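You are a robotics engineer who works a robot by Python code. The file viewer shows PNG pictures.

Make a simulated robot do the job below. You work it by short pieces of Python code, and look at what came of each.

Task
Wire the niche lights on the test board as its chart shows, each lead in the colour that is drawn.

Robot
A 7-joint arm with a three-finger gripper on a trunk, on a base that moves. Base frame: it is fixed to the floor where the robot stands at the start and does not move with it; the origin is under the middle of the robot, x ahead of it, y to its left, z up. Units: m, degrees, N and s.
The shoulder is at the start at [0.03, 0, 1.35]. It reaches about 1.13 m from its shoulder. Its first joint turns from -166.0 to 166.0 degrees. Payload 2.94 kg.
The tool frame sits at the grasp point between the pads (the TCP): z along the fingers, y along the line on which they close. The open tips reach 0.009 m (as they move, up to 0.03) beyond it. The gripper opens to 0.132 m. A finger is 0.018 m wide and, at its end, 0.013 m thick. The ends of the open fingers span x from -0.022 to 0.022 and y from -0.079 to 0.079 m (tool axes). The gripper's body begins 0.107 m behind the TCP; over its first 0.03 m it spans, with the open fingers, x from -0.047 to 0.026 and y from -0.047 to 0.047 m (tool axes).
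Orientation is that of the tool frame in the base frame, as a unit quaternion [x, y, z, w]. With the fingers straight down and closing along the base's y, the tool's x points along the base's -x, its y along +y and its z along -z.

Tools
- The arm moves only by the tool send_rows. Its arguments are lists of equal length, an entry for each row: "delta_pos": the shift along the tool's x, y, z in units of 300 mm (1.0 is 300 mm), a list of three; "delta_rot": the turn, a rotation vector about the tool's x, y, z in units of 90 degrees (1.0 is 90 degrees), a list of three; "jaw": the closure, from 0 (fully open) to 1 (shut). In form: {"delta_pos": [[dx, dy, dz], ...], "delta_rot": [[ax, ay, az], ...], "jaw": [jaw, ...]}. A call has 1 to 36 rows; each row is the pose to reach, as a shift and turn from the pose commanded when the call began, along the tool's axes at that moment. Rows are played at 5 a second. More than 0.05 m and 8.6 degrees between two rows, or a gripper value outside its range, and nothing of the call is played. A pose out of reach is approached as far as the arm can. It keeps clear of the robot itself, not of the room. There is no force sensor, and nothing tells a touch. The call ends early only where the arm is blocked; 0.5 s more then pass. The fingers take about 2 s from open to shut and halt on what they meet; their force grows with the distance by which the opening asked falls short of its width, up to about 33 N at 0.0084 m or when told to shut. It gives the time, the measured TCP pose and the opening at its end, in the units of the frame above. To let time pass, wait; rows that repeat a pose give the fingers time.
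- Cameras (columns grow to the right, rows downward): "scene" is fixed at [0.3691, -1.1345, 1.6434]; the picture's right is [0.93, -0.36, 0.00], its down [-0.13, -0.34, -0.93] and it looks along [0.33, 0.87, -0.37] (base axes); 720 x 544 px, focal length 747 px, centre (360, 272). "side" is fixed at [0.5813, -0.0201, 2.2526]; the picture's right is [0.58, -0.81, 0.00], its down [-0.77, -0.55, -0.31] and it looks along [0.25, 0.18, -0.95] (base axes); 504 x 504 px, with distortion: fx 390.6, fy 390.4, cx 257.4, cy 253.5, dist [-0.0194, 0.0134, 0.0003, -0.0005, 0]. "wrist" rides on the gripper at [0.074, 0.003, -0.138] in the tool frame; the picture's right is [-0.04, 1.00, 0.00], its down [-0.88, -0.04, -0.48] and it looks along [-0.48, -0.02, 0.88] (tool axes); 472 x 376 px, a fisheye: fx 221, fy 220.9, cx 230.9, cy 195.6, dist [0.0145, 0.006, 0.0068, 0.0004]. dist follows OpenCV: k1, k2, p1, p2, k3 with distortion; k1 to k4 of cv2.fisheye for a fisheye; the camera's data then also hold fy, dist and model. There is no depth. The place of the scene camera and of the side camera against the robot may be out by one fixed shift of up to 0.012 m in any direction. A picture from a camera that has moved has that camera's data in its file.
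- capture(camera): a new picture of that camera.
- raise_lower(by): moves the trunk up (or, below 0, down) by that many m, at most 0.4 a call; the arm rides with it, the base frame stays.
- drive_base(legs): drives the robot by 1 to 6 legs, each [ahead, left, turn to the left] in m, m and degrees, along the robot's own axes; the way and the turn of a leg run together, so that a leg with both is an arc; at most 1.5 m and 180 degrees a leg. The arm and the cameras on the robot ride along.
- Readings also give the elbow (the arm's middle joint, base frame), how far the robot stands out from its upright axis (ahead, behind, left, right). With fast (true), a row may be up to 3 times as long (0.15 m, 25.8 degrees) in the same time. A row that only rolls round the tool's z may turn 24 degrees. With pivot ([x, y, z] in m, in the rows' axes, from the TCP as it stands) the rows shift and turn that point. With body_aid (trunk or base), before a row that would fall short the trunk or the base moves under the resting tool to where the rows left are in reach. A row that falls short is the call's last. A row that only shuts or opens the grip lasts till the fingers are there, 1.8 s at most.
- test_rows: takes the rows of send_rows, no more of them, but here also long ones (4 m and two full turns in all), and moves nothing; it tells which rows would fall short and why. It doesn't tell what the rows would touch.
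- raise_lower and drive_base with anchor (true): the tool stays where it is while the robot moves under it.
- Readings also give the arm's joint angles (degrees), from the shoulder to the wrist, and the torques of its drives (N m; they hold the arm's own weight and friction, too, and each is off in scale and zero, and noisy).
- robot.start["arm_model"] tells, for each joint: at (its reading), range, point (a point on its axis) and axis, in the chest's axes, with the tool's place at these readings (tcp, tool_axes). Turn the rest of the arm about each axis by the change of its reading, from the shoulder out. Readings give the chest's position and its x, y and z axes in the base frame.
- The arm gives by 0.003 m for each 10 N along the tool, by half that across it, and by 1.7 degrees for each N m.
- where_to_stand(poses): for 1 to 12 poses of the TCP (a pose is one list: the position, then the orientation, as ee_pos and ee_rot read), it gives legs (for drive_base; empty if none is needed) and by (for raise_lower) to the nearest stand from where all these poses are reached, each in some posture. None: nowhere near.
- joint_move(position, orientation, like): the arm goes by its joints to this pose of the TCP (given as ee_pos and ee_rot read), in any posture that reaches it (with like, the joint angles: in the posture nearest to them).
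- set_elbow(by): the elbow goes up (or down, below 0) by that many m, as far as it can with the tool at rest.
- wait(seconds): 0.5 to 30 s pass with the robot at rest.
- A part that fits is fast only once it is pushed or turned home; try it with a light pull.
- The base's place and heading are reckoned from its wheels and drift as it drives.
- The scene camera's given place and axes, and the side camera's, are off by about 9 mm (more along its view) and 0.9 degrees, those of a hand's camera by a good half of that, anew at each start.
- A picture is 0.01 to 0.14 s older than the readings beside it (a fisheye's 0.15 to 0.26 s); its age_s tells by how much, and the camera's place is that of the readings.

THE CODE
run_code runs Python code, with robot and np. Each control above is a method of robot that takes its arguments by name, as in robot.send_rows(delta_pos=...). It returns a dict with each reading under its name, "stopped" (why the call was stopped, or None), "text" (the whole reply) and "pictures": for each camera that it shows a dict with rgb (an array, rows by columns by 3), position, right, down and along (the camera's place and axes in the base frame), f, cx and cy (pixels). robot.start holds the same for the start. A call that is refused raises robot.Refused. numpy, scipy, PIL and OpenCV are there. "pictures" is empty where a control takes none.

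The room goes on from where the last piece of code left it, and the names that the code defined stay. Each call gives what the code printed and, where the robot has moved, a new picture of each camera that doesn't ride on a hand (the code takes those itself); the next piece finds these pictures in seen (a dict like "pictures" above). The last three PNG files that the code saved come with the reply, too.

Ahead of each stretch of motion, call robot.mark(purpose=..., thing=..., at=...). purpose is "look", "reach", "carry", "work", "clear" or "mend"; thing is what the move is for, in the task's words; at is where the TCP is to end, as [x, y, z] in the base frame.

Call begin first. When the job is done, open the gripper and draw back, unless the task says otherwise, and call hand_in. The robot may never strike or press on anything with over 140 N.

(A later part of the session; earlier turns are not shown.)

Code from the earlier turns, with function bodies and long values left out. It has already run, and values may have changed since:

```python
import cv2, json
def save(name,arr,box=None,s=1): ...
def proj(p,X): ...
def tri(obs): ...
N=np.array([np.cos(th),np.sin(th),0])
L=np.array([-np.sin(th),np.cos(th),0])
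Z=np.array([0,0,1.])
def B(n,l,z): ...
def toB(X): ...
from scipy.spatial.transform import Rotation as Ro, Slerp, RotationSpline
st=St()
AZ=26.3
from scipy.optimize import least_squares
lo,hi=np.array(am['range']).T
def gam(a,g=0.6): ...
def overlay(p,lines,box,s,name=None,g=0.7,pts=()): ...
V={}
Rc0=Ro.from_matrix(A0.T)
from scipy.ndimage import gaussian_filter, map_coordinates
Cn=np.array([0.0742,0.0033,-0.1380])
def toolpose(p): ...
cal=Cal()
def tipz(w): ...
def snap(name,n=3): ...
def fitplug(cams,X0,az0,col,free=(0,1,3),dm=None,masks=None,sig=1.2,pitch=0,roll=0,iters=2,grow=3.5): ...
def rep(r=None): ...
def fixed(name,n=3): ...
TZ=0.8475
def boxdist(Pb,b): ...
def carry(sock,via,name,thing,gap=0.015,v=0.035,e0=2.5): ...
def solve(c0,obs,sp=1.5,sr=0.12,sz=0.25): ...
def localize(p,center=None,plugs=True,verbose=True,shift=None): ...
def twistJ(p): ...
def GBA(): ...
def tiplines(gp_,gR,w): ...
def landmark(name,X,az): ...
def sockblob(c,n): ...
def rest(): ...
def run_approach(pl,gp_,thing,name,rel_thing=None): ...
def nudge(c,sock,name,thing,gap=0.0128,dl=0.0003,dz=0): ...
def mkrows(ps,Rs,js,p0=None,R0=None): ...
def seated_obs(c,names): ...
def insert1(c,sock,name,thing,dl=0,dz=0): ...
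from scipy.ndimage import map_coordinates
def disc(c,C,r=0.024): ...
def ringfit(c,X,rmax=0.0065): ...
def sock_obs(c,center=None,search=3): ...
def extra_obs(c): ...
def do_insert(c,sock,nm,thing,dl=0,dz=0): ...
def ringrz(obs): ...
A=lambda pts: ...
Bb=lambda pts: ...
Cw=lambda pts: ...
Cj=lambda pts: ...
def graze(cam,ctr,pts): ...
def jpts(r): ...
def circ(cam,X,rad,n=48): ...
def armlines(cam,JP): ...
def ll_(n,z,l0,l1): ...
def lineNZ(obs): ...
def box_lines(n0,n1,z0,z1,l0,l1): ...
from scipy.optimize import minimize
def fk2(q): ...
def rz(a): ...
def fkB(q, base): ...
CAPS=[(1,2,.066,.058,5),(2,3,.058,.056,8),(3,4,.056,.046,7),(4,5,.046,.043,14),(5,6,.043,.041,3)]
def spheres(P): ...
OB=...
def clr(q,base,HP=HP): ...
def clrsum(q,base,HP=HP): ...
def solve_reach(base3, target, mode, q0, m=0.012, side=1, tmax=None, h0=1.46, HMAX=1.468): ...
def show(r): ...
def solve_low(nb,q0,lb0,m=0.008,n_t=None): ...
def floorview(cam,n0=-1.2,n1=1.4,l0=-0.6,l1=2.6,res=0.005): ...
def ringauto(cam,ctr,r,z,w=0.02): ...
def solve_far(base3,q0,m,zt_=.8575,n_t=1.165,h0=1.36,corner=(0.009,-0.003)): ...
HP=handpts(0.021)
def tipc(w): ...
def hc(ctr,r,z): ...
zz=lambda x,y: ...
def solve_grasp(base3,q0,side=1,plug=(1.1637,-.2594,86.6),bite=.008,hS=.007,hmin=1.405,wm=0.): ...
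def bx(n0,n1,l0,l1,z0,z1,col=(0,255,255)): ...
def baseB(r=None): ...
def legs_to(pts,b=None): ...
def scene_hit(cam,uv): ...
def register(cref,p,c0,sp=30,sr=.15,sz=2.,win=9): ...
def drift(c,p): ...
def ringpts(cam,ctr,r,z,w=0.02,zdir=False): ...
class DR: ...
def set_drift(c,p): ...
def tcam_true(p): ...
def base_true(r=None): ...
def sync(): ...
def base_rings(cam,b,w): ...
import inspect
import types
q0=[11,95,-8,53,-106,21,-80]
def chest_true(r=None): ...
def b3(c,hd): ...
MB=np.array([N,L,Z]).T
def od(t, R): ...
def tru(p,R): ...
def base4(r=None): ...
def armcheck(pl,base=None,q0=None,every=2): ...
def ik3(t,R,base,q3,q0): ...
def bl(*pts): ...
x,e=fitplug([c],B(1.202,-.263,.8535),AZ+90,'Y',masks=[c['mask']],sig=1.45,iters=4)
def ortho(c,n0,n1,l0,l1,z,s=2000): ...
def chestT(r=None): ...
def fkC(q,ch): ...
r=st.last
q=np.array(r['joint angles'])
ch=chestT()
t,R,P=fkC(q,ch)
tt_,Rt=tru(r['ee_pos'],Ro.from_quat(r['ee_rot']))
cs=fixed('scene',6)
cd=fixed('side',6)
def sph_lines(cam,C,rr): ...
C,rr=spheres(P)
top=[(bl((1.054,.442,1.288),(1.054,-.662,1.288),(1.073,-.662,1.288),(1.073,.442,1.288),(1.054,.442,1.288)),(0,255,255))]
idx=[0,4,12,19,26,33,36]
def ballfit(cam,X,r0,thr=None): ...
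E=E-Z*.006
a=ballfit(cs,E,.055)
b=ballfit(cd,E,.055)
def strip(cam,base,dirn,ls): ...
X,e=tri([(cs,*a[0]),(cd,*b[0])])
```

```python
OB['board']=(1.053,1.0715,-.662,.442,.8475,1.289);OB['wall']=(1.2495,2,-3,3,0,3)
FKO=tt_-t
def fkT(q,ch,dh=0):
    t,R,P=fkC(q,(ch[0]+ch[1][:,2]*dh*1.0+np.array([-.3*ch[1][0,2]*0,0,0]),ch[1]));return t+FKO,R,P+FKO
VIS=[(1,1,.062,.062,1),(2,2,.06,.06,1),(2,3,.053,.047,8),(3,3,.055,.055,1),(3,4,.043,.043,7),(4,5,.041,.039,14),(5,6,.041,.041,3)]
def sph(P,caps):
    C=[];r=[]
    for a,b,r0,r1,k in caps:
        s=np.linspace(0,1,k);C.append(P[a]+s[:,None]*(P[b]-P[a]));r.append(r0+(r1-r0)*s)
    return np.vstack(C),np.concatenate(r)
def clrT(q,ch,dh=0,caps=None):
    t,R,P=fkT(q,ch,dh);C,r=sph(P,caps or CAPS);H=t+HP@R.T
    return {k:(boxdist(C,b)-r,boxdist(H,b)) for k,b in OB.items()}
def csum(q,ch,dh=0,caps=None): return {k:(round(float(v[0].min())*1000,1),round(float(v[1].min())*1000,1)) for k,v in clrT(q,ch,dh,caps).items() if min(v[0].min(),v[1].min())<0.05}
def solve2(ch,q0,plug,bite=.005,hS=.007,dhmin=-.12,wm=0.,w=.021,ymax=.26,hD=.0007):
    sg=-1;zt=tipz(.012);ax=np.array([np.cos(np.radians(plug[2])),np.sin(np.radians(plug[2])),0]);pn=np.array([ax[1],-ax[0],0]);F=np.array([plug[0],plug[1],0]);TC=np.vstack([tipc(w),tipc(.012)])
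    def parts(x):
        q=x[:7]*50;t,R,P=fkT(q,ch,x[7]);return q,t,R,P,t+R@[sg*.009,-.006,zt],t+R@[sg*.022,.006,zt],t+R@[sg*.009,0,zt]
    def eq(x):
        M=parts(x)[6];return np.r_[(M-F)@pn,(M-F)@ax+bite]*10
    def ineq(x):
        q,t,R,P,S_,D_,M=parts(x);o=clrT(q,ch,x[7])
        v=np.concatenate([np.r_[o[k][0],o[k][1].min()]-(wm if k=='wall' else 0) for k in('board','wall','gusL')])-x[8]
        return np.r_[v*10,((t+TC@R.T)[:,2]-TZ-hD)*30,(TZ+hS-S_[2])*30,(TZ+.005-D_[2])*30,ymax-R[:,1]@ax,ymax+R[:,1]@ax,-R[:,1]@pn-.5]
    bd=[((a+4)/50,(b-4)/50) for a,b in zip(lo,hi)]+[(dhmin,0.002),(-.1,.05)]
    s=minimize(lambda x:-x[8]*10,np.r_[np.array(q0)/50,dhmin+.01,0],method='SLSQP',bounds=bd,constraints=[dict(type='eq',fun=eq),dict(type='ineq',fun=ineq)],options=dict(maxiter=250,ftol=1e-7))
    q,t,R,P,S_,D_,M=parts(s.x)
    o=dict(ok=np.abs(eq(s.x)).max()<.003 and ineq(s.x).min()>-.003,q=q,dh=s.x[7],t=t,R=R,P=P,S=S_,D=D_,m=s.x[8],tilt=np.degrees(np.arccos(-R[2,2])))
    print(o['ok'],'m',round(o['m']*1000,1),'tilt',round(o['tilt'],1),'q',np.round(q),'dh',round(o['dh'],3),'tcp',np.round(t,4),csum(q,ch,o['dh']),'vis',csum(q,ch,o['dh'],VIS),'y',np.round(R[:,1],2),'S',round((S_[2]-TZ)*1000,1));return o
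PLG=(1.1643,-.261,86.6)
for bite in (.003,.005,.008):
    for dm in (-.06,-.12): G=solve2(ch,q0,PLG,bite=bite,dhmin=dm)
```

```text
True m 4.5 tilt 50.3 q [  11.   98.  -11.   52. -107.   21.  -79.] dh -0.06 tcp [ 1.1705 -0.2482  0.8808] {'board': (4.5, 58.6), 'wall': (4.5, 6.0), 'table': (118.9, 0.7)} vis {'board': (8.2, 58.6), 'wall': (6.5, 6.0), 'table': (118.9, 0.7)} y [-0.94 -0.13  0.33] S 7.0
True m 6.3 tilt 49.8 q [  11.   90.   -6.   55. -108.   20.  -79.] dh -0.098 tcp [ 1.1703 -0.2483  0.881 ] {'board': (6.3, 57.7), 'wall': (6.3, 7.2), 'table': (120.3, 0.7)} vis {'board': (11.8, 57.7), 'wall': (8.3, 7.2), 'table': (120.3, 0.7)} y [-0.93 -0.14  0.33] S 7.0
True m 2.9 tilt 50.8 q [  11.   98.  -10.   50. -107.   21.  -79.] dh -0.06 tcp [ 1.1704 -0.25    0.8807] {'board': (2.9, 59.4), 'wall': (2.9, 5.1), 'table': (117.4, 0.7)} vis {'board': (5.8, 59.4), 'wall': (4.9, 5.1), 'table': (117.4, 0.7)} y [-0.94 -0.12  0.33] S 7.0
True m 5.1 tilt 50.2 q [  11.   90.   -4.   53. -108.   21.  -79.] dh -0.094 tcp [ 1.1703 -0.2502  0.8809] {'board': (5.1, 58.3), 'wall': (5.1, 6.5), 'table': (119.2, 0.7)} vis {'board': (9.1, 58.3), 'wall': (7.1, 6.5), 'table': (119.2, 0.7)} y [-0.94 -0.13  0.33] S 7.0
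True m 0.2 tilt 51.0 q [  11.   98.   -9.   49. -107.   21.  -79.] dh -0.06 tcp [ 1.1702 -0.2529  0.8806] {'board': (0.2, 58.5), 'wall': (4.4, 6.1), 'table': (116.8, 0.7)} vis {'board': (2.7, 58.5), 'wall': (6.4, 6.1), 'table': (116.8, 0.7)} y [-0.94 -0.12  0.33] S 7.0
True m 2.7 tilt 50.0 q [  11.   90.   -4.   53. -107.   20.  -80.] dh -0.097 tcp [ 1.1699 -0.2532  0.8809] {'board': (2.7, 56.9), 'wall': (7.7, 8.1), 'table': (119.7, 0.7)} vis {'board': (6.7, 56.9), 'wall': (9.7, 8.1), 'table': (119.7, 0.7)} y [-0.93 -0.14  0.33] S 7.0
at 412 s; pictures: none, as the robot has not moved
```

```python
G=solve2(ch,q0,PLG,bite=.004,dhmin=-.11,wm=.002,hS=.0065)
robot.mark(purpose='reach',thing='third yellow lead',at=[round(float(x),3) for x in od(G['t'],G['R'])[0]])
qn=np.array(st.last['joint angles']);tn,Rn,Pn=fkT(qn,ch)
def ik3T(t,R,ch,q3,q0,dh=0):
    def f(x):
        q=np.r_[x[:2],q3,x[2:]];t1,R1,P=fkT(q,ch,dh);return np.r_[t1-t,Ro.from_matrix(R@R1.T).as_rotvec()*.3]*1000
    s=least_squares(f,np.r_[q0[:2],q0[3:]]);return np.r_[s.x[:2],q3,s.x[2:]],np.linalg.norm(s.fun)
for q3 in (30,10,0,-5,-10):
    qq,e=ik3T(tn,Rn,ch,q3,qn);print(np.round(qq),round(fkT(qq,ch)[2][3][2]-Pn[3][2],4),csum(qq,ch))
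r=robot.set_elbow(by=0.05);st.last=r;print(r['text'])
```

```text
True m 5.1 tilt 49.9 q [  11.   90.   -5.   55. -109.   20.  -76.] dh -0.098 tcp [ 1.1699 -0.2493  0.8804] {'board': (5.1, 57.5), 'wall': (7.1, 8.2), 'table': (119.3, 0.7)} vis {'board': (10.3, 57.5), 'wall': (9.1, 8.2), 'table': (119.3, 0.7)} y [-0.95 -0.12  0.3 ] S 6.5
[  12.   69.   30.   40. -111.   19.  -78.] 0.0223 {'board': (39.4, 46.1), 'wall': (21.6, 19.7)}
[  12.   76.   10.   56. -121.   21.  -68.] 0.0422 {'board': (43.8, 46.1), 'wall': (21.6, 19.7)}
[  12.   81.    0.   63. -123.   21.  -65.] 0.0468 {'board': (44.6, 46.1), 'wall': (21.6, 19.7)}
[  12.   83.   -5.   66. -123.   21.  -65.] 0.048 {'board': (44.8, 46.1), 'wall': (21.6, 19.7)}
[  12.   86.  -10.   68. -123.   21.  -65.] 0.0484 {'board': (44.9, 46.1), 'wall': (21.6, 19.7)}
time: 413.7
ee_pos: [1.1521, 0.3236, 1.0093]
ee_rot: [0.84, -0.339, 0.288, 0.312]
gripper_width: 0.0217
joint angles: [11.8, 66.9, 39.6, 29.1, -101.7, 17.9, -87.6]
joint torques: [0.45, -55.99, -35.39, -12.22, -0.62, 1.18, 0.0]
elbow: [0.8519, 0.7491, 1.4542]
trunk travel left (down, up): [-0.532, 0.008]
robot x, y, heading: [0.5398, 1.0634, -34.4]
stands out: [0.949, 0.283, 0.271, 0.301]
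chest position: [0.5511, 1.0547, 1.4681]
chest axes: [[0.8273, -0.5618, -0.0071], [0.5618, 0.8273, 0.0006], [0.0056, -0.0044, 1.0]]
at 414 s; pictures: scene, side
```

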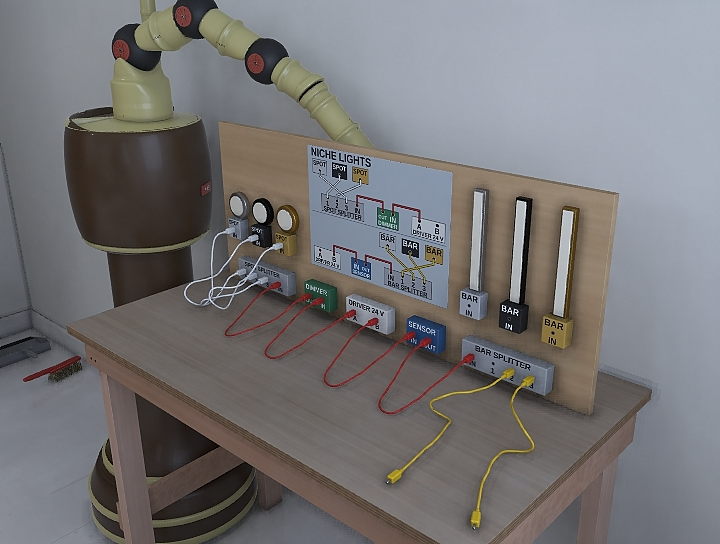

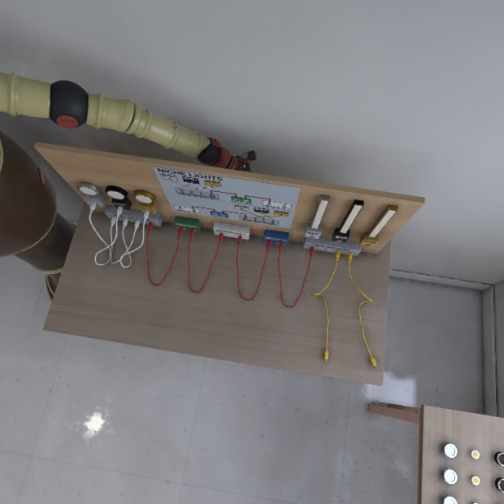

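```python
r=st.last;qn=np.array(r['joint angles']);ch=chestT();t,R,P=fkC(qn,ch);print('fk offset now',np.round((tru(r['ee_pos'],st.R)[0]-t)*1000,1),np.round(FKO*1000,1),ch[0])
FKO=(FKO+tru(r['ee_pos'],st.R)[0]-t)/2
G=solve2(ch,q0,PLG,bite=.004,dhmin=-.11,wm=.002,hS=.0065)
tp_=G['t']+[-.003,0,.02]
qp,e=ik3T(tp_,G['R'],ch,-6,G['q'],G['dh']);print(np.round(qp,1),e,csum(qp,ch,G['dh']))
for s in np.linspace(0,1,11):
    qq=qn+s*(qp-qn);t,R,P=fkT(qq,ch);print(round(s,1),np.round(t,3),csum(qq,ch))
tJ,RJ,_=fkT(qp,ch);pJ,oJ=od(tJ,RJ);print(pJ,oJ.as_quat())
print(robot.test_rows(**mkrows([pJ],[oJ],[st.jaw]))['text'])
print(robot.joint_move.__doc__)
```

```text
fk offset now [-0.1 -3.3 -4.3] [ 0.6 -3.8 -3.8] [0.9634 0.6944 1.4681]
True m 4.2 tilt 50.2 q [  11.   90.   -4.   53. -108.   21.  -76.] dh -0.098 tcp [ 1.17   -0.2492  0.8803] {'board': (4.2, 58.0), 'wall': (6.2, 7.7), 'table': (118.5, 0.7)} vis {'board': (8.3, 58.0), 'wall': (8.2, 7.7), 'table': (118.5, 0.7)} y [-0.95 -0.11  0.3 ] S 6.5
[  11.3   88.3   -6.    57.4 -109.5   20.7  -75. ] 3.743386233620948e-13 {'board': (14.3, 55.0), 'wall': (9.2, 10.7), 'table': (138.5, 20.7)}
0.0 [ 1.162 -0.231  1.01 ] {'board': (35.5, 46.2), 'wall': (21.7, 19.6)}
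0.1 [ 1.163 -0.236  1.008] {'board': (37.7, 47.9), 'wall': (19.5, 17.9)}
0.2 [ 1.164 -0.24   1.007] {'board': (39.6, 49.5), 'wall': (17.6, 16.3)}
0.3 [ 1.165 -0.244  1.005] {'board': (41.3, 50.8), 'wall': (15.8, 14.9)}
0.4 [ 1.166 -0.247  1.004] {'board': (42.9, 52.0), 'wall': (14.2, 13.6)}
0.5 [ 1.167 -0.249  1.003] {'board': (44.3, 53.0), 'wall': (12.8, 12.6)}
0.6 [ 1.167 -0.25   1.002] {'board': (45.6, 53.9), 'wall': (11.6, 11.8)}
0.7 [ 1.167 -0.251  1.001] {'board': (46.6, 54.5), 'wall': (10.6, 11.1)}
0.8 [ 1.168 -0.251  1.   ] {'board': (47.5, 55.0), 'wall': (9.8, 10.7)}
0.9 [ 1.167 -0.251  0.999] {'board': (48.2, 55.2), 'wall': (9.3, 10.4)}
1.0 [ 1.167 -0.25   0.998] {'board': (48.8, 55.3), 'wall': (8.9, 10.4)}
[1.1657 0.3095 0.9978] [ 0.8263 -0.3704  0.2894  0.3104]
every row is in reach
None
at 414 s; pictures: scene, side
```

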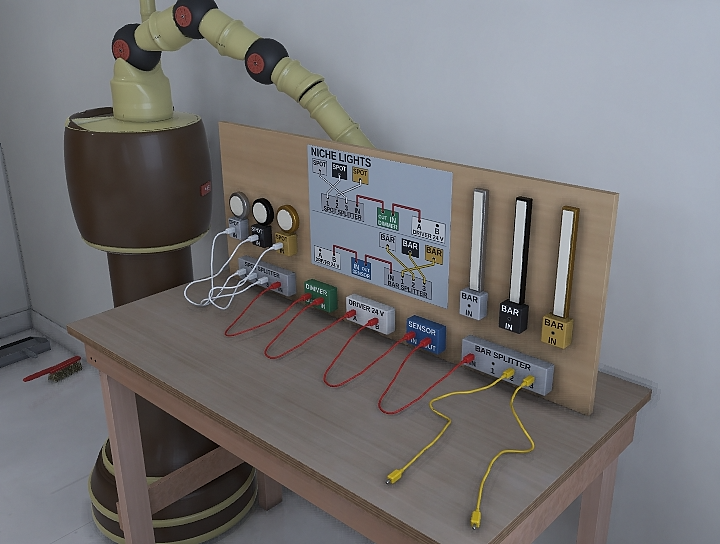

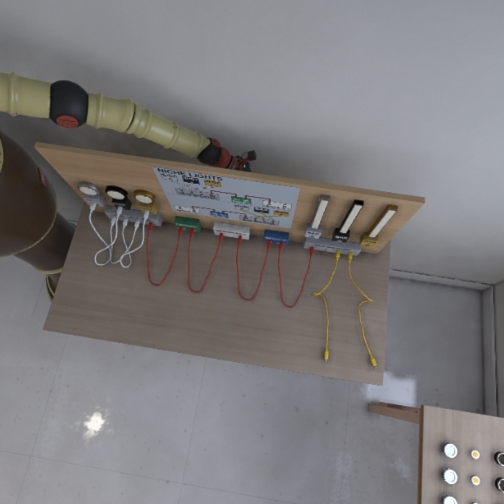

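```python
tp_=G['t']+[-.002,0,.02];Rp_=rz(2)@G['R']
qp,e=ik3T(tp_,Rp_,ch,-6,G['q'],G['dh']);print(np.round(qp,1),e,csum(qp,ch,G['dh']),csum(qp,ch))
tJ,RJ,_=fkT(qp,ch);pJ,oJ=od(tJ,RJ)
r=robot.joint_move(position=pJ.tolist(),orientation=oJ.as_quat().tolist(),like=qp.tolist());st.last=r;st.p=pJ;st.R=oJ
rep();rest();print(st.last['text']);p=snap('s2',6)
q=np.array(st.last['joint angles']);ch=chestT();print(csum(q,ch),fkT(q,ch)[0],tru(st.last['ee_pos'],st.R)[0])
save('c.png',gam(p['rgb'],.6),None,3)
```

```text
[  11.7   88.    -6.    58.2 -114.3   19.4  -71.8] 3.829817035156627e-13 {'board': (12.4, 52.8), 'wall': (15.4, 13.8), 'table': (138.5, 20.7)} {'board': (44.5, 53.1), 'wall': (15.1, 13.5)}
t 415.6 pos [ 1.1824 -0.2398  0.9971] err(n,l,z) mm [-0.8 -0.8 -0.7] rot [0.37 0.06 0.29] w 0.0217 q [11.8, 76.0, 23.8, 36.1, -102.1, 17.8, -85.0] tq [0.33, -58.06, -36.76, -12.24, -0.57, 1.3, -0.03]
time: 416.1
ee_pos: [1.1664, 0.3089, 0.9971]
ee_rot: [0.835, -0.354, 0.293, 0.303]
gripper_width: 0.0217
joint angles: [11.8, 76.0, 23.8, 36.1, -102.0, 17.8, -85.0]
joint torques: [0.4, -57.9, -36.38, -11.63, -0.61, 1.23, 0.01]
elbow: [0.8671, 0.7347, 1.4439]
trunk travel left (down, up): [-0.533, 0.007]
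robot x, y, heading: [0.5398, 1.0634, -34.4]
stands out: [0.971, 0.283, 0.271, 0.305]
chest position: [0.5508, 1.0532, 1.4682]
chest axes: [[0.8273, -0.5618, -0.0073], [0.5618, 0.8273, 0.0006], [0.0057, -0.0046, 1.0]]
{'board': (37.3, 51.7), 'wall': (16.8, 14.9)} [ 1.1672 -0.2514  0.9976] [ 1.1676 -0.2507  0.9971]
at 416 s; pictures: scene, side, c.png
```

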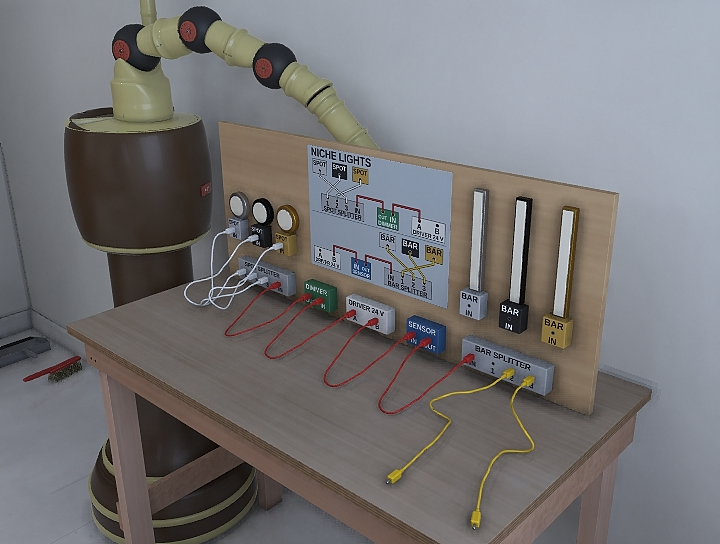

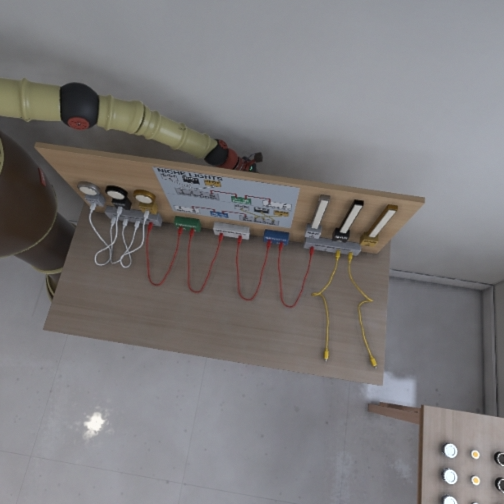

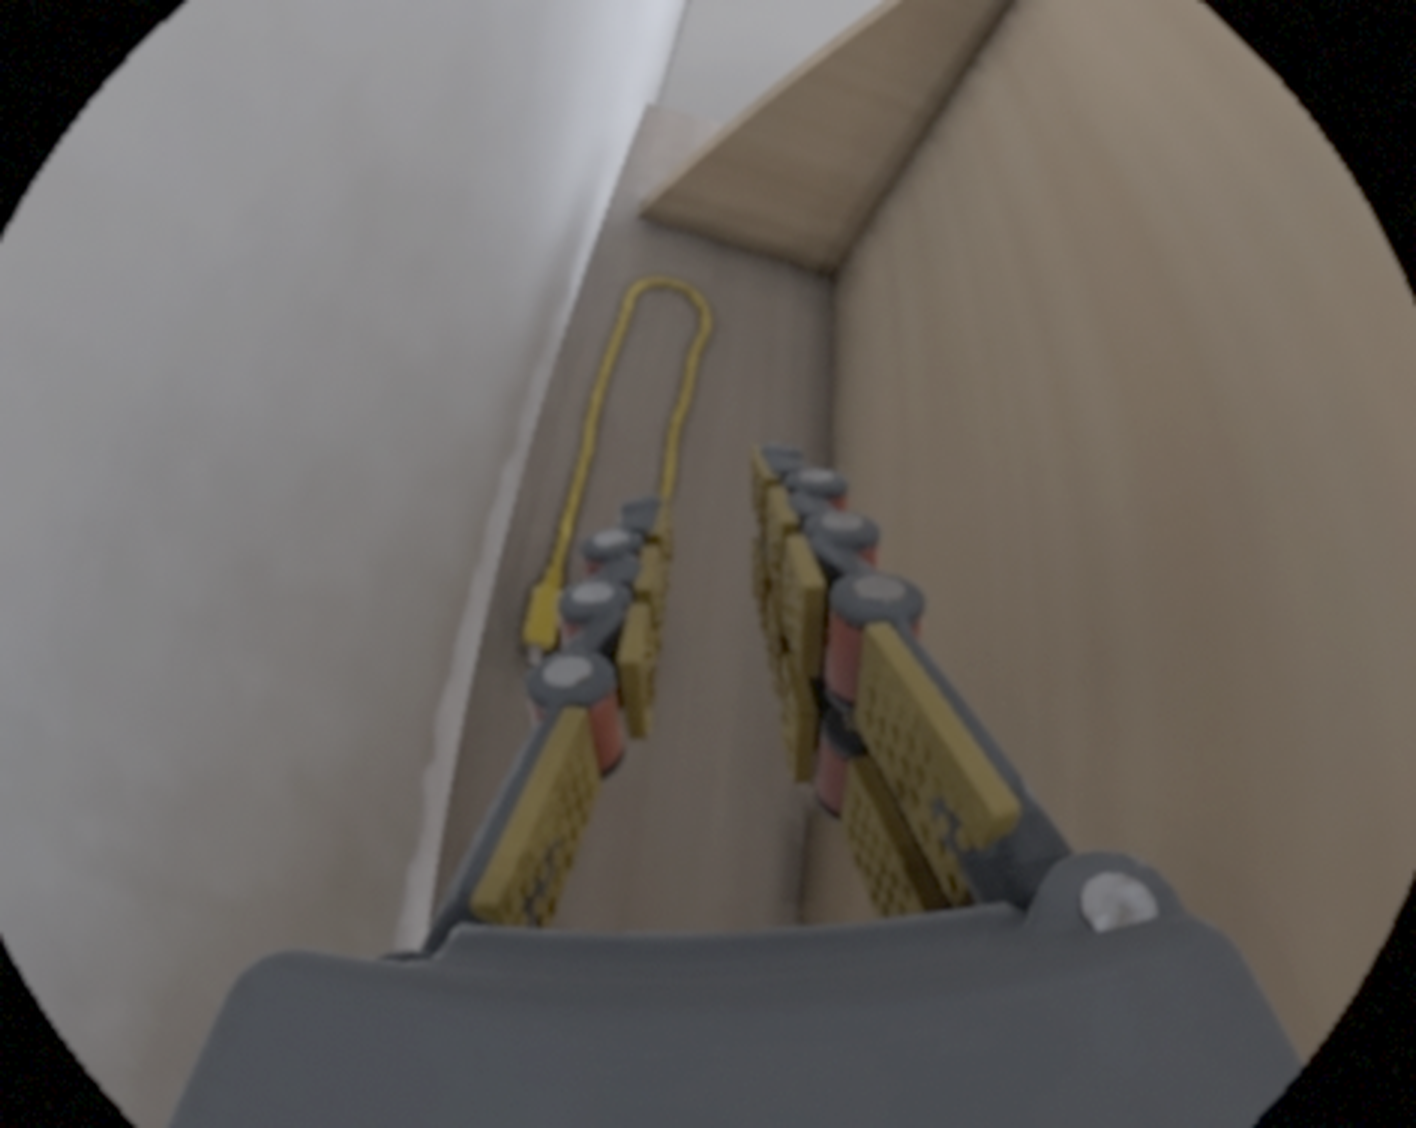

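```python
c1_=tcam_true(V['s1']);c2_=tcam_true(V['s2']);print(toB(c1_['position']),toB(c2_['position']))
x,e=fitplug([c2_],B(1.2066,-.2647,.8535),AZ+88,'Y',masks=[c2_['mask']],sig=1.45,iters=4);print(toB(x[:3]),x[3]-AZ,e)
def wallview(c,nw,s=1000):
    ll,zz=np.meshgrid(np.arange(-.42,-.15,1/s),np.arange(1.16,.95,-1/s));X=nw*N+ll[...,None]*L+zz[...,None]*Z;uv=proj(c,X).astype(np.float32)
    g=cv2.remap(c['rgb'].astype(np.float32).mean(2),uv[...,0],uv[...,1],cv2.INTER_LINEAR,borderValue=0);m=(np.hypot(uv[...,0]-231,uv[...,1]-196)<232)&(uv[...,0]>4)&(uv[...,1]>4)&(uv[...,1]<300)
    gl=lambda s:gaussian_filter(g*m,s)/np.maximum(gaussian_filter(m*1.,s),1e-3)
    return (gl(2)-gl(12))*m,cv2.erode(m.astype(np.uint8),np.ones((15,15),np.uint8))>0
for nw in np.arange(1.236,1.268,.002):
    (A_,m1),(B_,m2)=wallview(c1_,nw),wallview(c2_,nw);m=m1&m2;print(round(nw,3),round(np.corrcoef(A_[m],B_[m])[0,1],3),m.sum())
A_=wallview(c1_,1.25)[0];B_=wallview(c2_,1.25)[0];save('a.png',np.clip(np.hstack([A_,B_])*60+128,0,255).astype(np.uint8),None,2)
```

```text
Traceback (most recent call last):
  File "code188", line 1, in <module>
    c1_=tcam_true(V['s1']);c2_=tcam_true(V['s2']);print(toB(c1_['position']),toB(c2_['position']))
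  File "code165", line 5, in tcam_true
    c=ccam(p);R=Ro.from_matrix(DR.M);return prep(mk(p,DR.M@c['position']+DR.t,R*camR(c)))
  File "code24", line 3, in ccam
    pos,R=toolpose(p);pos=pos+dp
          ~~~~~~~~^^^
  File "code23", line 7, in toolpose
    Rw=Ro.from_matrix(np.array([p['right'],p['down'],p['along']]).T); R1=Rw*Rn.inv(); R=Ro.concatenate([R1,p['eR']]).mean()
                                                                            ^^^^^^
AttributeError: 'numpy.ndarray' object has no attribute 'inv'
at 416 s; pictures: none, as the robot has not moved
```

```python
import dis
def gl_used(f):
    out=set()
    def rec(co):
        for i in dis.get_instructions(co):
            if i.opname=='LOAD_GLOBAL': out.add(i.argval)
        for k in co.co_consts:
            if isinstance(k,types.CodeType): rec(k)
    rec(f.__code__);return out
use={}
for k_,f_ in list(globals().items()):
    if isinstance(f_,types.FunctionType) and f_.__code__.co_filename.startswith('code'):
        for n__ in gl_used(f_):
            if n__ in globals() and not isinstance(globals()[n__],(types.FunctionType,types.ModuleType,type)): use.setdefault(n__,[]).append(k_)
for k_,v_ in use.items(): print(k_,type(globals()[k_]).__name__,v_[:6])
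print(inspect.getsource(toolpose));print(Cn,Rc0.as_matrix() if hasattr(Rc0,'as_matrix') else Rc0,cal.Rc.as_matrix())
import linecache
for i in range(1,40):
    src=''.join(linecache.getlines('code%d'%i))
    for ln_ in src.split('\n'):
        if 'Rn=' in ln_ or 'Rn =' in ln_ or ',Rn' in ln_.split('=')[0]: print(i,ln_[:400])
```

```text
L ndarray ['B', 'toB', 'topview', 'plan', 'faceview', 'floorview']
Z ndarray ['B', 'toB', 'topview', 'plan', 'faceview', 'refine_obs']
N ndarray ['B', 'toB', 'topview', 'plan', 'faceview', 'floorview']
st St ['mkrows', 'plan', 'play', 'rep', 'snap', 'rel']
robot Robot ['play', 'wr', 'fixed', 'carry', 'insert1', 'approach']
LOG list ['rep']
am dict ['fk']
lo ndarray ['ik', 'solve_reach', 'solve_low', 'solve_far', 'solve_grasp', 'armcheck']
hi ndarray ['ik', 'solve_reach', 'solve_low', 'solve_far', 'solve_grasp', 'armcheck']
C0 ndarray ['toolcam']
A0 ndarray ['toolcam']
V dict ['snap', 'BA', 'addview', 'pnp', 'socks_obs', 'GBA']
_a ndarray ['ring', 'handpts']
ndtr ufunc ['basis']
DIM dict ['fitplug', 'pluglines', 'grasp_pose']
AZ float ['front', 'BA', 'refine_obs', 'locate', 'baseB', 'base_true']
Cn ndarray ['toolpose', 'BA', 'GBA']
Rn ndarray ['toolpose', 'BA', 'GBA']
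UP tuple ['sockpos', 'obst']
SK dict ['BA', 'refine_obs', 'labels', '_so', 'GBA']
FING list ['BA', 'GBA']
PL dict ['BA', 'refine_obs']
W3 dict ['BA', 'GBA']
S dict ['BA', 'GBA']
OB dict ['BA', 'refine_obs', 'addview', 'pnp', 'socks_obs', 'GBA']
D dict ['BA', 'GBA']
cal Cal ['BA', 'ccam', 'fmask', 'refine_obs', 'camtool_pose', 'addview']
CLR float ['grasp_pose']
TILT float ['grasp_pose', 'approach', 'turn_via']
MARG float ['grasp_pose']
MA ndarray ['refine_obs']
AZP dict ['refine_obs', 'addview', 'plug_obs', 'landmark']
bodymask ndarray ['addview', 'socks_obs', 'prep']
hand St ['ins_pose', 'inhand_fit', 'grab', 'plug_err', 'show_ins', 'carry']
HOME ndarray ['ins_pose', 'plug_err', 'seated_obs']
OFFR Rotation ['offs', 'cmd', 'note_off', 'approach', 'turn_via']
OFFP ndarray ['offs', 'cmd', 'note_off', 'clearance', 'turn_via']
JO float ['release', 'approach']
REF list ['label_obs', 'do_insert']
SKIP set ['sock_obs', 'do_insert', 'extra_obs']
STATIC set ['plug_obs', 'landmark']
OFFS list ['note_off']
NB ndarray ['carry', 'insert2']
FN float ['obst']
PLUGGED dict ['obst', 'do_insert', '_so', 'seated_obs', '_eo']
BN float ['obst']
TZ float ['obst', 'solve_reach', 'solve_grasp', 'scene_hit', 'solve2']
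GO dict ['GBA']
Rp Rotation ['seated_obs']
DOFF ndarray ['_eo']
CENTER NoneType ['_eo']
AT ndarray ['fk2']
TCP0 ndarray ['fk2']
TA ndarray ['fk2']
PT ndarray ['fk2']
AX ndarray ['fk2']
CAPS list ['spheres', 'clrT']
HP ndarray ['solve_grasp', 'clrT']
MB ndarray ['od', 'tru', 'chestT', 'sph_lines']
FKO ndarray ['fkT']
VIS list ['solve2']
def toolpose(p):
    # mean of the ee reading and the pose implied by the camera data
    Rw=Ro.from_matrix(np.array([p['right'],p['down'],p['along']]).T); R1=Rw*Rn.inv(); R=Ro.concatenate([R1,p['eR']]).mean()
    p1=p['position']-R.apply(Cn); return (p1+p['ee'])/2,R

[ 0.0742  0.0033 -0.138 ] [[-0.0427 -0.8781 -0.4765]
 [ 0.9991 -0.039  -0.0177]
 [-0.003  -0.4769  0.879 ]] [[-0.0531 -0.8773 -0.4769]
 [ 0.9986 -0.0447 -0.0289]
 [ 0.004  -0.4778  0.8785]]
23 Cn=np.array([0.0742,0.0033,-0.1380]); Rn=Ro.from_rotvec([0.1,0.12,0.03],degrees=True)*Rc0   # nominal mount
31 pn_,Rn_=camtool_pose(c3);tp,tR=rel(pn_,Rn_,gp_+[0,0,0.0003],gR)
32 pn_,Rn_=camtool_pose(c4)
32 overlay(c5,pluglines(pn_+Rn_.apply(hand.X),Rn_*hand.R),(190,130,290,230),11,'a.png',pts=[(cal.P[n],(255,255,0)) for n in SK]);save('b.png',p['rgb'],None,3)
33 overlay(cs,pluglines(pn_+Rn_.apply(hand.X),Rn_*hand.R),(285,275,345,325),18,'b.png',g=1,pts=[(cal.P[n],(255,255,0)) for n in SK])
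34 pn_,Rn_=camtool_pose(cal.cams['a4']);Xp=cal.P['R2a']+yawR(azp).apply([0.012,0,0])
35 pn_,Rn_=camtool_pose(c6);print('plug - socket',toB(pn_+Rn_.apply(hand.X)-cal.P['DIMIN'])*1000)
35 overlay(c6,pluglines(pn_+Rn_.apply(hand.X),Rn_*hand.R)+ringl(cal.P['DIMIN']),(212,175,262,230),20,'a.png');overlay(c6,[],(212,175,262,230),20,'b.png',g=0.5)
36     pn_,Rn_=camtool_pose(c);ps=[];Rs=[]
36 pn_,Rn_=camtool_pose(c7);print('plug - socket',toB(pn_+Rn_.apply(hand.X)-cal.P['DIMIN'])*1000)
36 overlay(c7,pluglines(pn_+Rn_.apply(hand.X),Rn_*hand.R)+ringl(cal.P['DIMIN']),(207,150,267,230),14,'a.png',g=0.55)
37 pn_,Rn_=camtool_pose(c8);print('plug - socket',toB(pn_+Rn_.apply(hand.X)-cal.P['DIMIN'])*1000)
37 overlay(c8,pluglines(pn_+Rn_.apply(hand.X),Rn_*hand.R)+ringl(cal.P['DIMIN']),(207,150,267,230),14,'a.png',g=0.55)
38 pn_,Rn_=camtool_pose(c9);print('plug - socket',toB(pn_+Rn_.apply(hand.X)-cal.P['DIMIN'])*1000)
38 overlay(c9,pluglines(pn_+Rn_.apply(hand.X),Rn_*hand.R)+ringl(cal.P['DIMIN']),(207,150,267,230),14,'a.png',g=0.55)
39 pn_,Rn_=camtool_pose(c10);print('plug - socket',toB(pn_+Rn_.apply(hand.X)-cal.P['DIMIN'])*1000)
at 416 s; pictures: none, as the robot has not moved
```

```python
Rn=Ro.from_rotvec([0.1,0.12,0.03],degrees=True)*Rc0
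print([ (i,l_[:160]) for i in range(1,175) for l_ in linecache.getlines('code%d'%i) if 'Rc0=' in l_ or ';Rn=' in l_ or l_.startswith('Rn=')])
c1_=tcam_true(V['s1']);c2_=tcam_true(V['s2']);print(toB(c1_['position']),toB(c2_['position']))
x,e=fitplug([c2_],B(1.2066,-.2647,.8535),AZ+88,'Y',masks=[c2_['mask']],sig=1.45,iters=4);print(toB(x[:3]),x[3]-AZ,e)
def wallview(c,nw,s=1000):
    ll,zz=np.meshgrid(np.arange(-.42,-.15,1/s),np.arange(1.16,.95,-1/s));X=nw*N+ll[...,None]*L+zz[...,None]*Z;uv=proj(c,X).astype(np.float32)
    g=cv2.remap(c['rgb'].astype(np.float32).mean(2),uv[...,0],uv[...,1],cv2.INTER_LINEAR,borderValue=0);m=(np.hypot(uv[...,0]-231,uv[...,1]-196)<232)&(uv[...,0]>4)&(uv[...,1]>4)&(uv[...,1]<300)
    gl=lambda s:gaussian_filter(g*m,s)/np.maximum(gaussian_filter(m*1.,s),1e-3)
    return (gl(2)-gl(12))*m,cv2.erode(m.astype(np.uint8),np.ones((15,15),np.uint8))>0
for nw in np.arange(1.236,1.268,.002):
    (A_,m1),(B_,m2)=wallview(c1_,nw),wallview(c2_,nw);m=m1&m2;print(round(nw,3),round(np.corrcoef(A_[m],B_[m])[0,1],3),m.sum())
A_=wallview(c1_,1.25)[0];B_=wallview(c2_,1.25)[0];save('a.png',np.clip(np.hstack([A_,B_])*60+128,0,255).astype(np.uint8),None,2)
```

```text
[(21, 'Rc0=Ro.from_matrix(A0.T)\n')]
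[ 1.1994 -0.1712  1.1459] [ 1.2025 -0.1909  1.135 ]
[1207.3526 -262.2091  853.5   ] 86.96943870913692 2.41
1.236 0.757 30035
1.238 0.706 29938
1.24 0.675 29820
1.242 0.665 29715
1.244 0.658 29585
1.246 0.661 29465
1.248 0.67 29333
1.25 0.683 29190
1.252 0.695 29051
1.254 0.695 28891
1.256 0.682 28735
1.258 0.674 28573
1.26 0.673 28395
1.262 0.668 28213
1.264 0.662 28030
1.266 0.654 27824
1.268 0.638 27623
at 416 s; pictures: a.png
```

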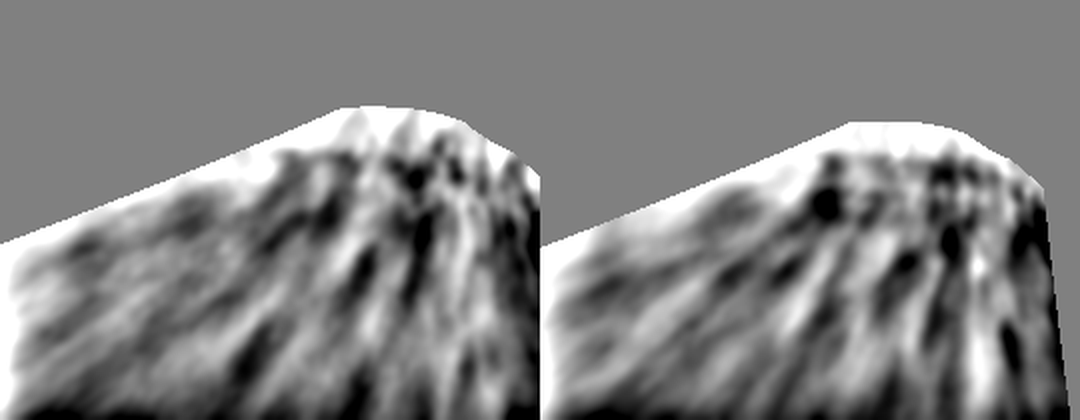

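```python
robot.mark(purpose='reach',thing='third yellow lead',at=[round(float(x),3) for x in od(G['t'],G['R'])[0]])
try:
    r=robot.set_elbow(by=0.3);st.last=r;print(r['text'])
except robot.Refused as ex: print('refused',ex)
```

```text
time: 416.9
ee_pos: [1.1665, 0.3088, 0.9973]
ee_rot: [0.835, -0.354, 0.293, 0.303]
gripper_width: 0.0217
joint angles: [11.8, 77.2, 18.2, 41.8, -106.2, 18.1, -80.6]
joint torques: [0.63, -58.2, -36.45, -11.79, -0.44, 1.24, -0.06]
elbow: [0.8714, 0.7297, 1.4539]
out of reach, approached as far as the arm can: row 1
trunk travel left (down, up): [-0.533, 0.007]
robot x, y, heading: [0.5398, 1.0634, -34.4]
stands out: [0.971, 0.283, 0.271, 0.305]
chest position: [0.5524, 1.0541, 1.464]
chest axes: [[0.8273, -0.5618, -0.0074], [0.5618, 0.8273, 0.0006], [0.0058, -0.0047, 1.0]]
at 417 s; pictures: scene, side
```

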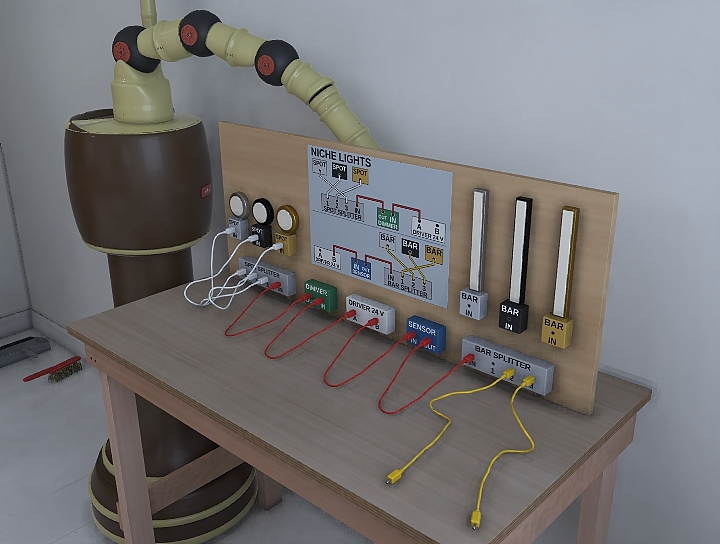

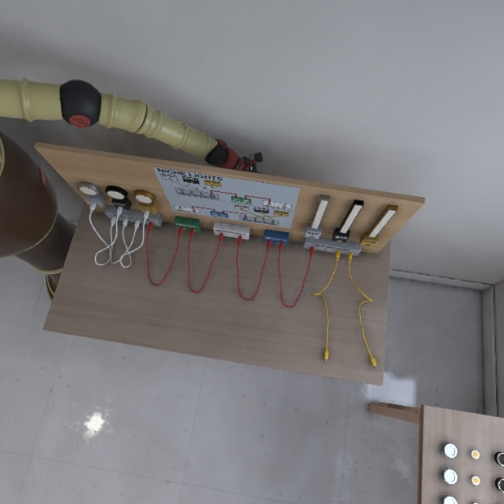

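```python
for i in range(3):
    q_old=np.array(st.last['joint angles'])
    r=robot.set_elbow(by=0.3);st.last=r;q=np.array(r['joint angles'])
    print(r['time'],q,r['elbow'],r['ee_pos'],r['chest position'],r['trunk travel left (down, up)'] if 'trunk travel left (down, up)' in r else '',r['stopped'],'short' if 'out of reach' in r['text'] else '')
    if q[2]<-2 or q_old[2]-q[2]<1 or np.linalg.norm(np.array(r['ee_pos'])-pJ)>.004: break
```

```text
417.8 [  11.8   78.4   13.9   45.7 -108.5   18.4  -78.3] [0.8714, 0.7286, 1.4582] [1.1667, 0.3087, 0.9974] [0.552, 1.0545, 1.4611] [-0.529, 0.011] None short
418.4 [  11.8   78.5   13.9   45.7 -108.4   18.4  -78.3] [0.8714, 0.7286, 1.4582] [1.1666, 0.3088, 0.9971] [0.5519, 1.0545, 1.4611] [-0.529, 0.011] None short
at 418 s; pictures: scene, side
```

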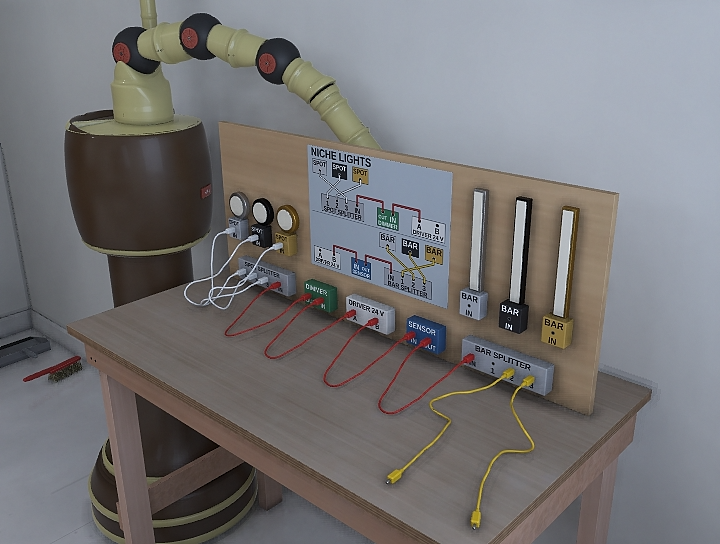

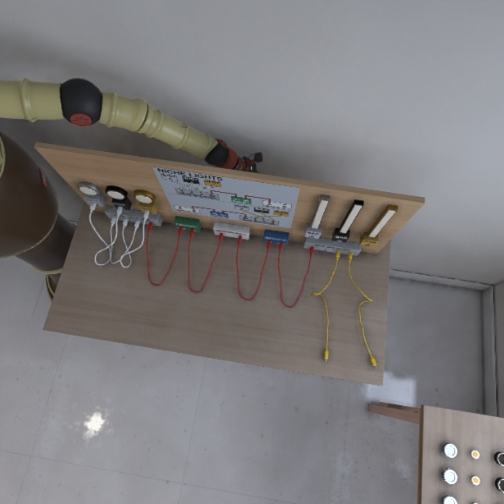

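```python
r=st.last;q_=np.array(r['joint angles']);ch=chestT();print('fk offset now',np.round((tru(r['ee_pos'],st.R)[0]-fkC(q_,ch)[0])*1000,1),np.round(FKO*1000,1),ch[0])
src=inspect.getsource(solve2).replace('hD=.0007):','hD=.0007,q3min=None):').replace("    s=minimize(","    if q3min is not None: bd[2]=(q3min/50,bd[2][1])\n    s=minimize(");exec(src)
for q3m in (14,8):
  for dl in (0,-.006,-.011):
    for bite in (.003,):
        print(q3m,dl,bite,end=' ');G_=solve2((ch[0]+[0,dl,0],ch[1]),[11,78,15,42,-105,19,-80],PLG,bite=bite,dhmin=-.2,wm=.001,hS=.0065,q3min=q3m)
```

```text
fk offset now [-0.7 -3.7 -3.9] [ 0.3 -3.5 -4.1] [0.964  0.6938 1.4611]
14 0 0.003 True m -0.5 tilt 51.4 q [  11.   80.   14.   44. -106.   22.  -78.] dh -0.114 tcp [ 1.1704 -0.2478  0.88  ] {'board': (-0.5, 60.9), 'wall': (0.5, 4.2), 'table': (114.9, 0.7)} vis {'board': (0.9, 60.9), 'wall': (2.5, 4.2), 'table': (114.9, 0.7)} y [-0.95 -0.08  0.3 ] S 6.5
14 -0.006 0.003 True m 3.0 tilt 51.1 q [  11.   78.   14.   48. -109.   22.  -75.] dh -0.119 tcp [ 1.1702 -0.2479  0.8801] {'board': (3.0, 59.2), 'wall': (4.0, 6.3), 'table': (115.9, 0.7)} vis {'board': (6.3, 59.2), 'wall': (6.0, 6.3), 'table': (115.9, 0.7)} y [-0.95 -0.09  0.3 ] S 6.5
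14 -0.011 0.003 True m 5.4 tilt 50.6 q [  11.   78.   14.   48. -111.   21.  -73.] dh -0.113 tcp [ 1.17   -0.248   0.8802] {'board': (5.4, 57.9), 'wall': (6.4, 7.8), 'table': (117.3, 0.7)} vis {'board': (10.9, 57.9), 'wall': (8.4, 7.8), 'table': (117.3, 0.7)} y [-0.95 -0.11  0.3 ] S 6.5
8 0 0.003 True m 2.5 tilt 51.4 q [  11.   81.    8.   50. -110.   22.  -74.] dh -0.121 tcp [ 1.1702 -0.2478  0.88  ] {'board': (2.5, 59.4), 'wall': (3.5, 6.0), 'table': (114.9, 0.7)} vis {'board': (5.5, 59.4), 'wall': (5.5, 6.0), 'table': (114.9, 0.7)} y [-0.95 -0.09  0.3 ] S 6.5
8 -0.006 0.003 True m 5.6 tilt 50.8 q [  11.   81.    8.   51. -112.   21.  -72.] dh -0.113 tcp [ 1.17   -0.248   0.8802] {'board': (5.6, 57.9), 'wall': (6.6, 7.9), 'table': (116.9, 0.7)} vis {'board': (10.9, 57.9), 'wall': (8.6, 7.9), 'table': (116.9, 0.7)} y [-0.95 -0.11  0.3 ] S 6.5
8 -0.011 0.003 True m 7.9 tilt 49.0 q [  11.   81.    8.   51. -109.   20.  -76.] dh -0.106 tcp [ 1.1698 -0.2487  0.8806] {'board': (7.9, 56.7), 'wall': (8.9, 9.2), 'table': (122.1, 0.7)} vis {'board': (15.7, 56.7), 'wall': (10.9, 9.2), 'table': (122.1, 0.7)} y [-0.95 -0.13  0.3 ] S 6.5
at 418 s; pictures: none, as the robot has not moved
```

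```python
r=robot.set_elbow(by=0.01);st.last=r;print(r['text'])
```

```text
time: 419.2
ee_pos: [1.1672, 0.3086, 0.9985]
ee_rot: [0.834, -0.354, 0.293, 0.305]
gripper_width: 0.0217
joint angles: [11.8, 80.0, 9.3, 49.5, -110.4, 18.6, -76.2]
joint torques: [0.67, -58.07, -36.31, -11.7, -0.42, 1.42, -0.06]
elbow: [0.8785, 0.7226, 1.4584]
trunk travel left (down, up): [-0.526, 0.014]
robot x, y, heading: [0.5398, 1.0634, -34.4]
stands out: [0.971, 0.283, 0.271, 0.305]
chest position: [0.5511, 1.0529, 1.4588]
chest axes: [[0.8273, -0.5618, -0.0075], [0.5618, 0.8273, 0.0006], [0.0059, -0.0047, 1.0]]
at 419 s; pictures: scene, side
```

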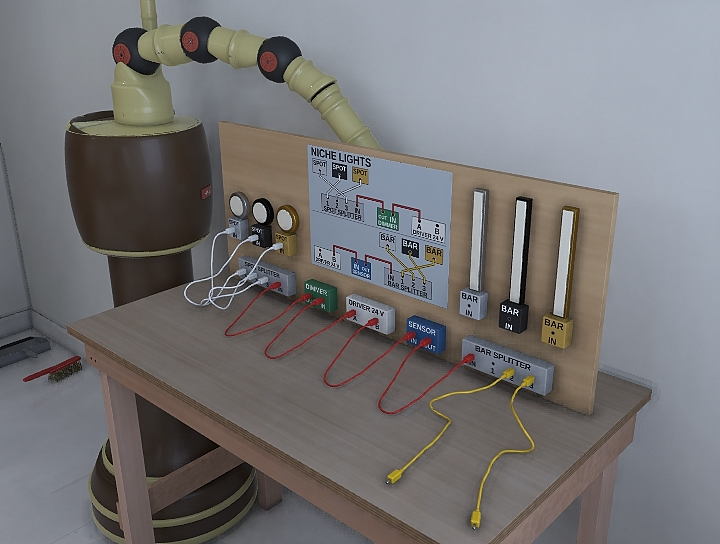

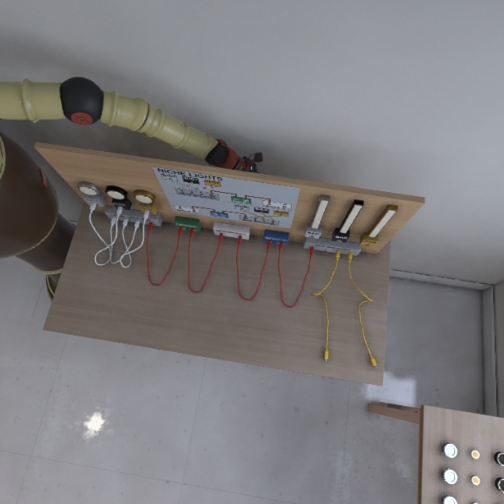

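```python
for i in range(3):
    q_old=np.array(st.last['joint angles'])
    r=robot.set_elbow(by=0.01);st.last=r;q=np.array(r['joint angles'])
    print(r['time'],q,r['elbow'],r['ee_pos'],r['chest position'],r['trunk travel left (down, up)'],r['stopped'],'short' if 'out of reach' in r['text'] else '')
    if q[2]<2 or q_old[2]-q[2]<1 or np.linalg.norm(np.array(r['ee_pos'])-pJ)>.004: break
```

```text
419.7 [  11.8   80.     9.3   49.4 -110.4   18.6  -76.3] [0.8785, 0.7226, 1.4584] [1.1671, 0.3088, 0.9983] [0.551, 1.053, 1.4588] [-0.526, 0.014] None
at 420 s; pictures: scene, side
```

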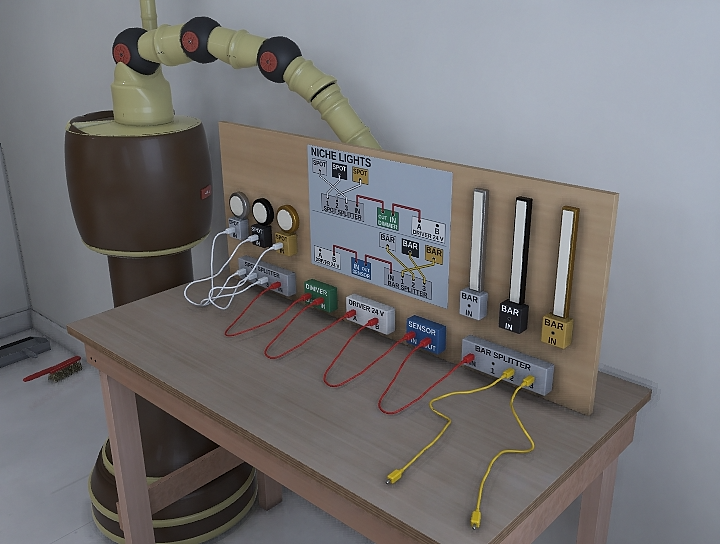

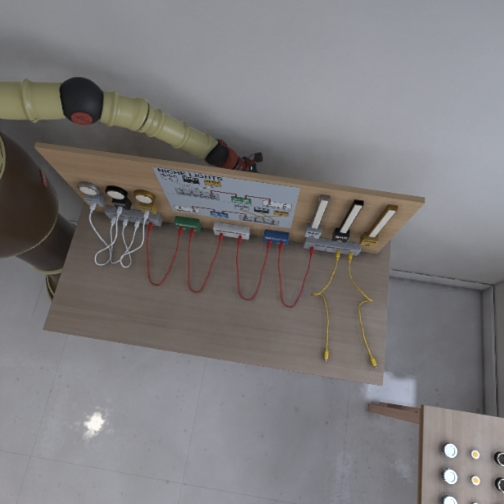

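```python
r=st.last;q_=np.array(r['joint angles']);ch=chestT();print('fk offset now',np.round((tru(r['ee_pos'],st.R)[0]-fkC(q_,ch)[0])*1000,1),np.round(FKO*1000,1),ch[0])
def minnorm(q,t,Rm,ch,dh=0,steps=5):
    q=np.array(q,float);t0,R0,_=fkT(q,ch,dh);rv=Ro.from_matrix(Rm@R0.T).as_rotvec()
    for s in list(np.linspace(0,1,steps+1)[1:])+[1,1]:
        ts=t0+s*(t-t0);Rs_=Ro.from_rotvec(rv*s).as_matrix()@R0
        t1,R1,P=fkT(q,ch,dh);e=np.r_[ts-t1,Ro.from_matrix(Rs_@R1.T).as_rotvec()*.3];J=np.zeros((6,7))
        for k in range(7):
            dq=np.zeros(7);dq[k]=.01;t2,R2,_=fkT(q+dq,ch,dh);J[:,k]=np.r_[t2-t1,Ro.from_matrix(R2@R1.T).as_rotvec()*.3]/.01
        q=q+np.linalg.lstsq(J,e,rcond=1e-4)[0]
    return q
for dl in (0,-.007):
    ch_=(ch[0]+[0,dl,0],ch[1])
    G_=solve2(ch_,[11,78,15,42,-105,19,-80],PLG,bite=.0035,dhmin=-.2,wm=.001,hS=.0065,q3min=9)
    for dh in (-.085,-.095,-.105,-.115):
        qq=minnorm(q_,G_['t'],G_['R'],ch_,dh);print('   ',dh,np.round(qq,1),csum(qq,ch_,dh),csum(qq,ch_,dh,VIS)['board'])
```

```text
fk offset now [ 0.8 -2.1 -3.8] [ 0.3 -3.5 -4.1] [0.9626 0.6929 1.4588]
True m 1.6 tilt 51.4 q [  11.   80.    9.   50. -109.   22.  -75.] dh -0.12 tcp [ 1.1702 -0.2483  0.88  ] {'board': (1.6, 59.8), 'wall': (2.6, 5.5), 'table': (114.9, 0.7)} vis {'board': (4.4, 59.8), 'wall': (4.6, 5.5), 'table': (114.9, 0.7)} y [-0.95 -0.09  0.3 ] S 6.5
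    -0.085 [  10.6   85.3    8.2   45.3 -108.3   22.   -75.2] {'board': (0.9, 59.8), 'wall': (2.6, 5.5), 'table': (114.9, 0.7)} (3.4, 59.8)
    -0.095 [  10.6   83.8    8.7   46.5 -108.5   22.1  -75. ] {'board': (1.2, 59.8), 'wall': (2.6, 5.5), 'table': (114.9, 0.7)} (3.9, 59.8)
    -0.105 [  10.6   82.3    9.    47.7 -108.6   22.1  -74.8] {'board': (1.4, 59.8), 'wall': (2.6, 5.5), 'table': (114.9, 0.7)} (4.1, 59.8)
    -0.115 [  10.6   80.8    9.3   48.8 -108.6   22.1  -74.8] {'board': (1.4, 59.8), 'wall': (2.6, 5.5), 'table': (114.9, 0.7)} (4.1, 59.8)
True m 5.3 tilt 50.7 q [  11.   80.    9.   51. -111.   21.  -73.] dh -0.111 tcp [ 1.17   -0.2485  0.8802] {'board': (5.3, 58.0), 'wall': (6.3, 7.7), 'table': (117.1, 0.7)} vis {'board': (10.7, 58.0), 'wall': (8.3, 7.7), 'table': (117.1, 0.7)} y [-0.95 -0.11  0.3 ] S 6.5
    -0.085 [  10.8   83.4    9.9   46.6 -110.6   21.3  -73.5] {'board': (4.3, 58.0), 'wall': (6.3, 7.7), 'table': (117.1, 0.7)} (9.2, 58.0)
    -0.095 [  10.8   81.9   10.3   47.8 -110.7   21.3  -73.4] {'board': (4.5, 58.0), 'wall': (6.3, 7.7), 'table': (117.1, 0.7)} (9.5, 58.0)
    -0.105 [  10.8   80.4   10.6   49.  -110.7   21.3  -73.3] {'board': (4.6, 58.0), 'wall': (6.3, 7.7), 'table': (117.1, 0.7)} (9.6, 58.0)
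    -0.115 [  10.8   79.    10.8   50.1 -110.7   21.3  -73.4] {'board': (4.5, 58.0), 'wall': (6.3, 7.7), 'table': (117.1, 0.7)} (9.4, 58.0)
at 420 s; pictures: none, as the robot has not moved
```

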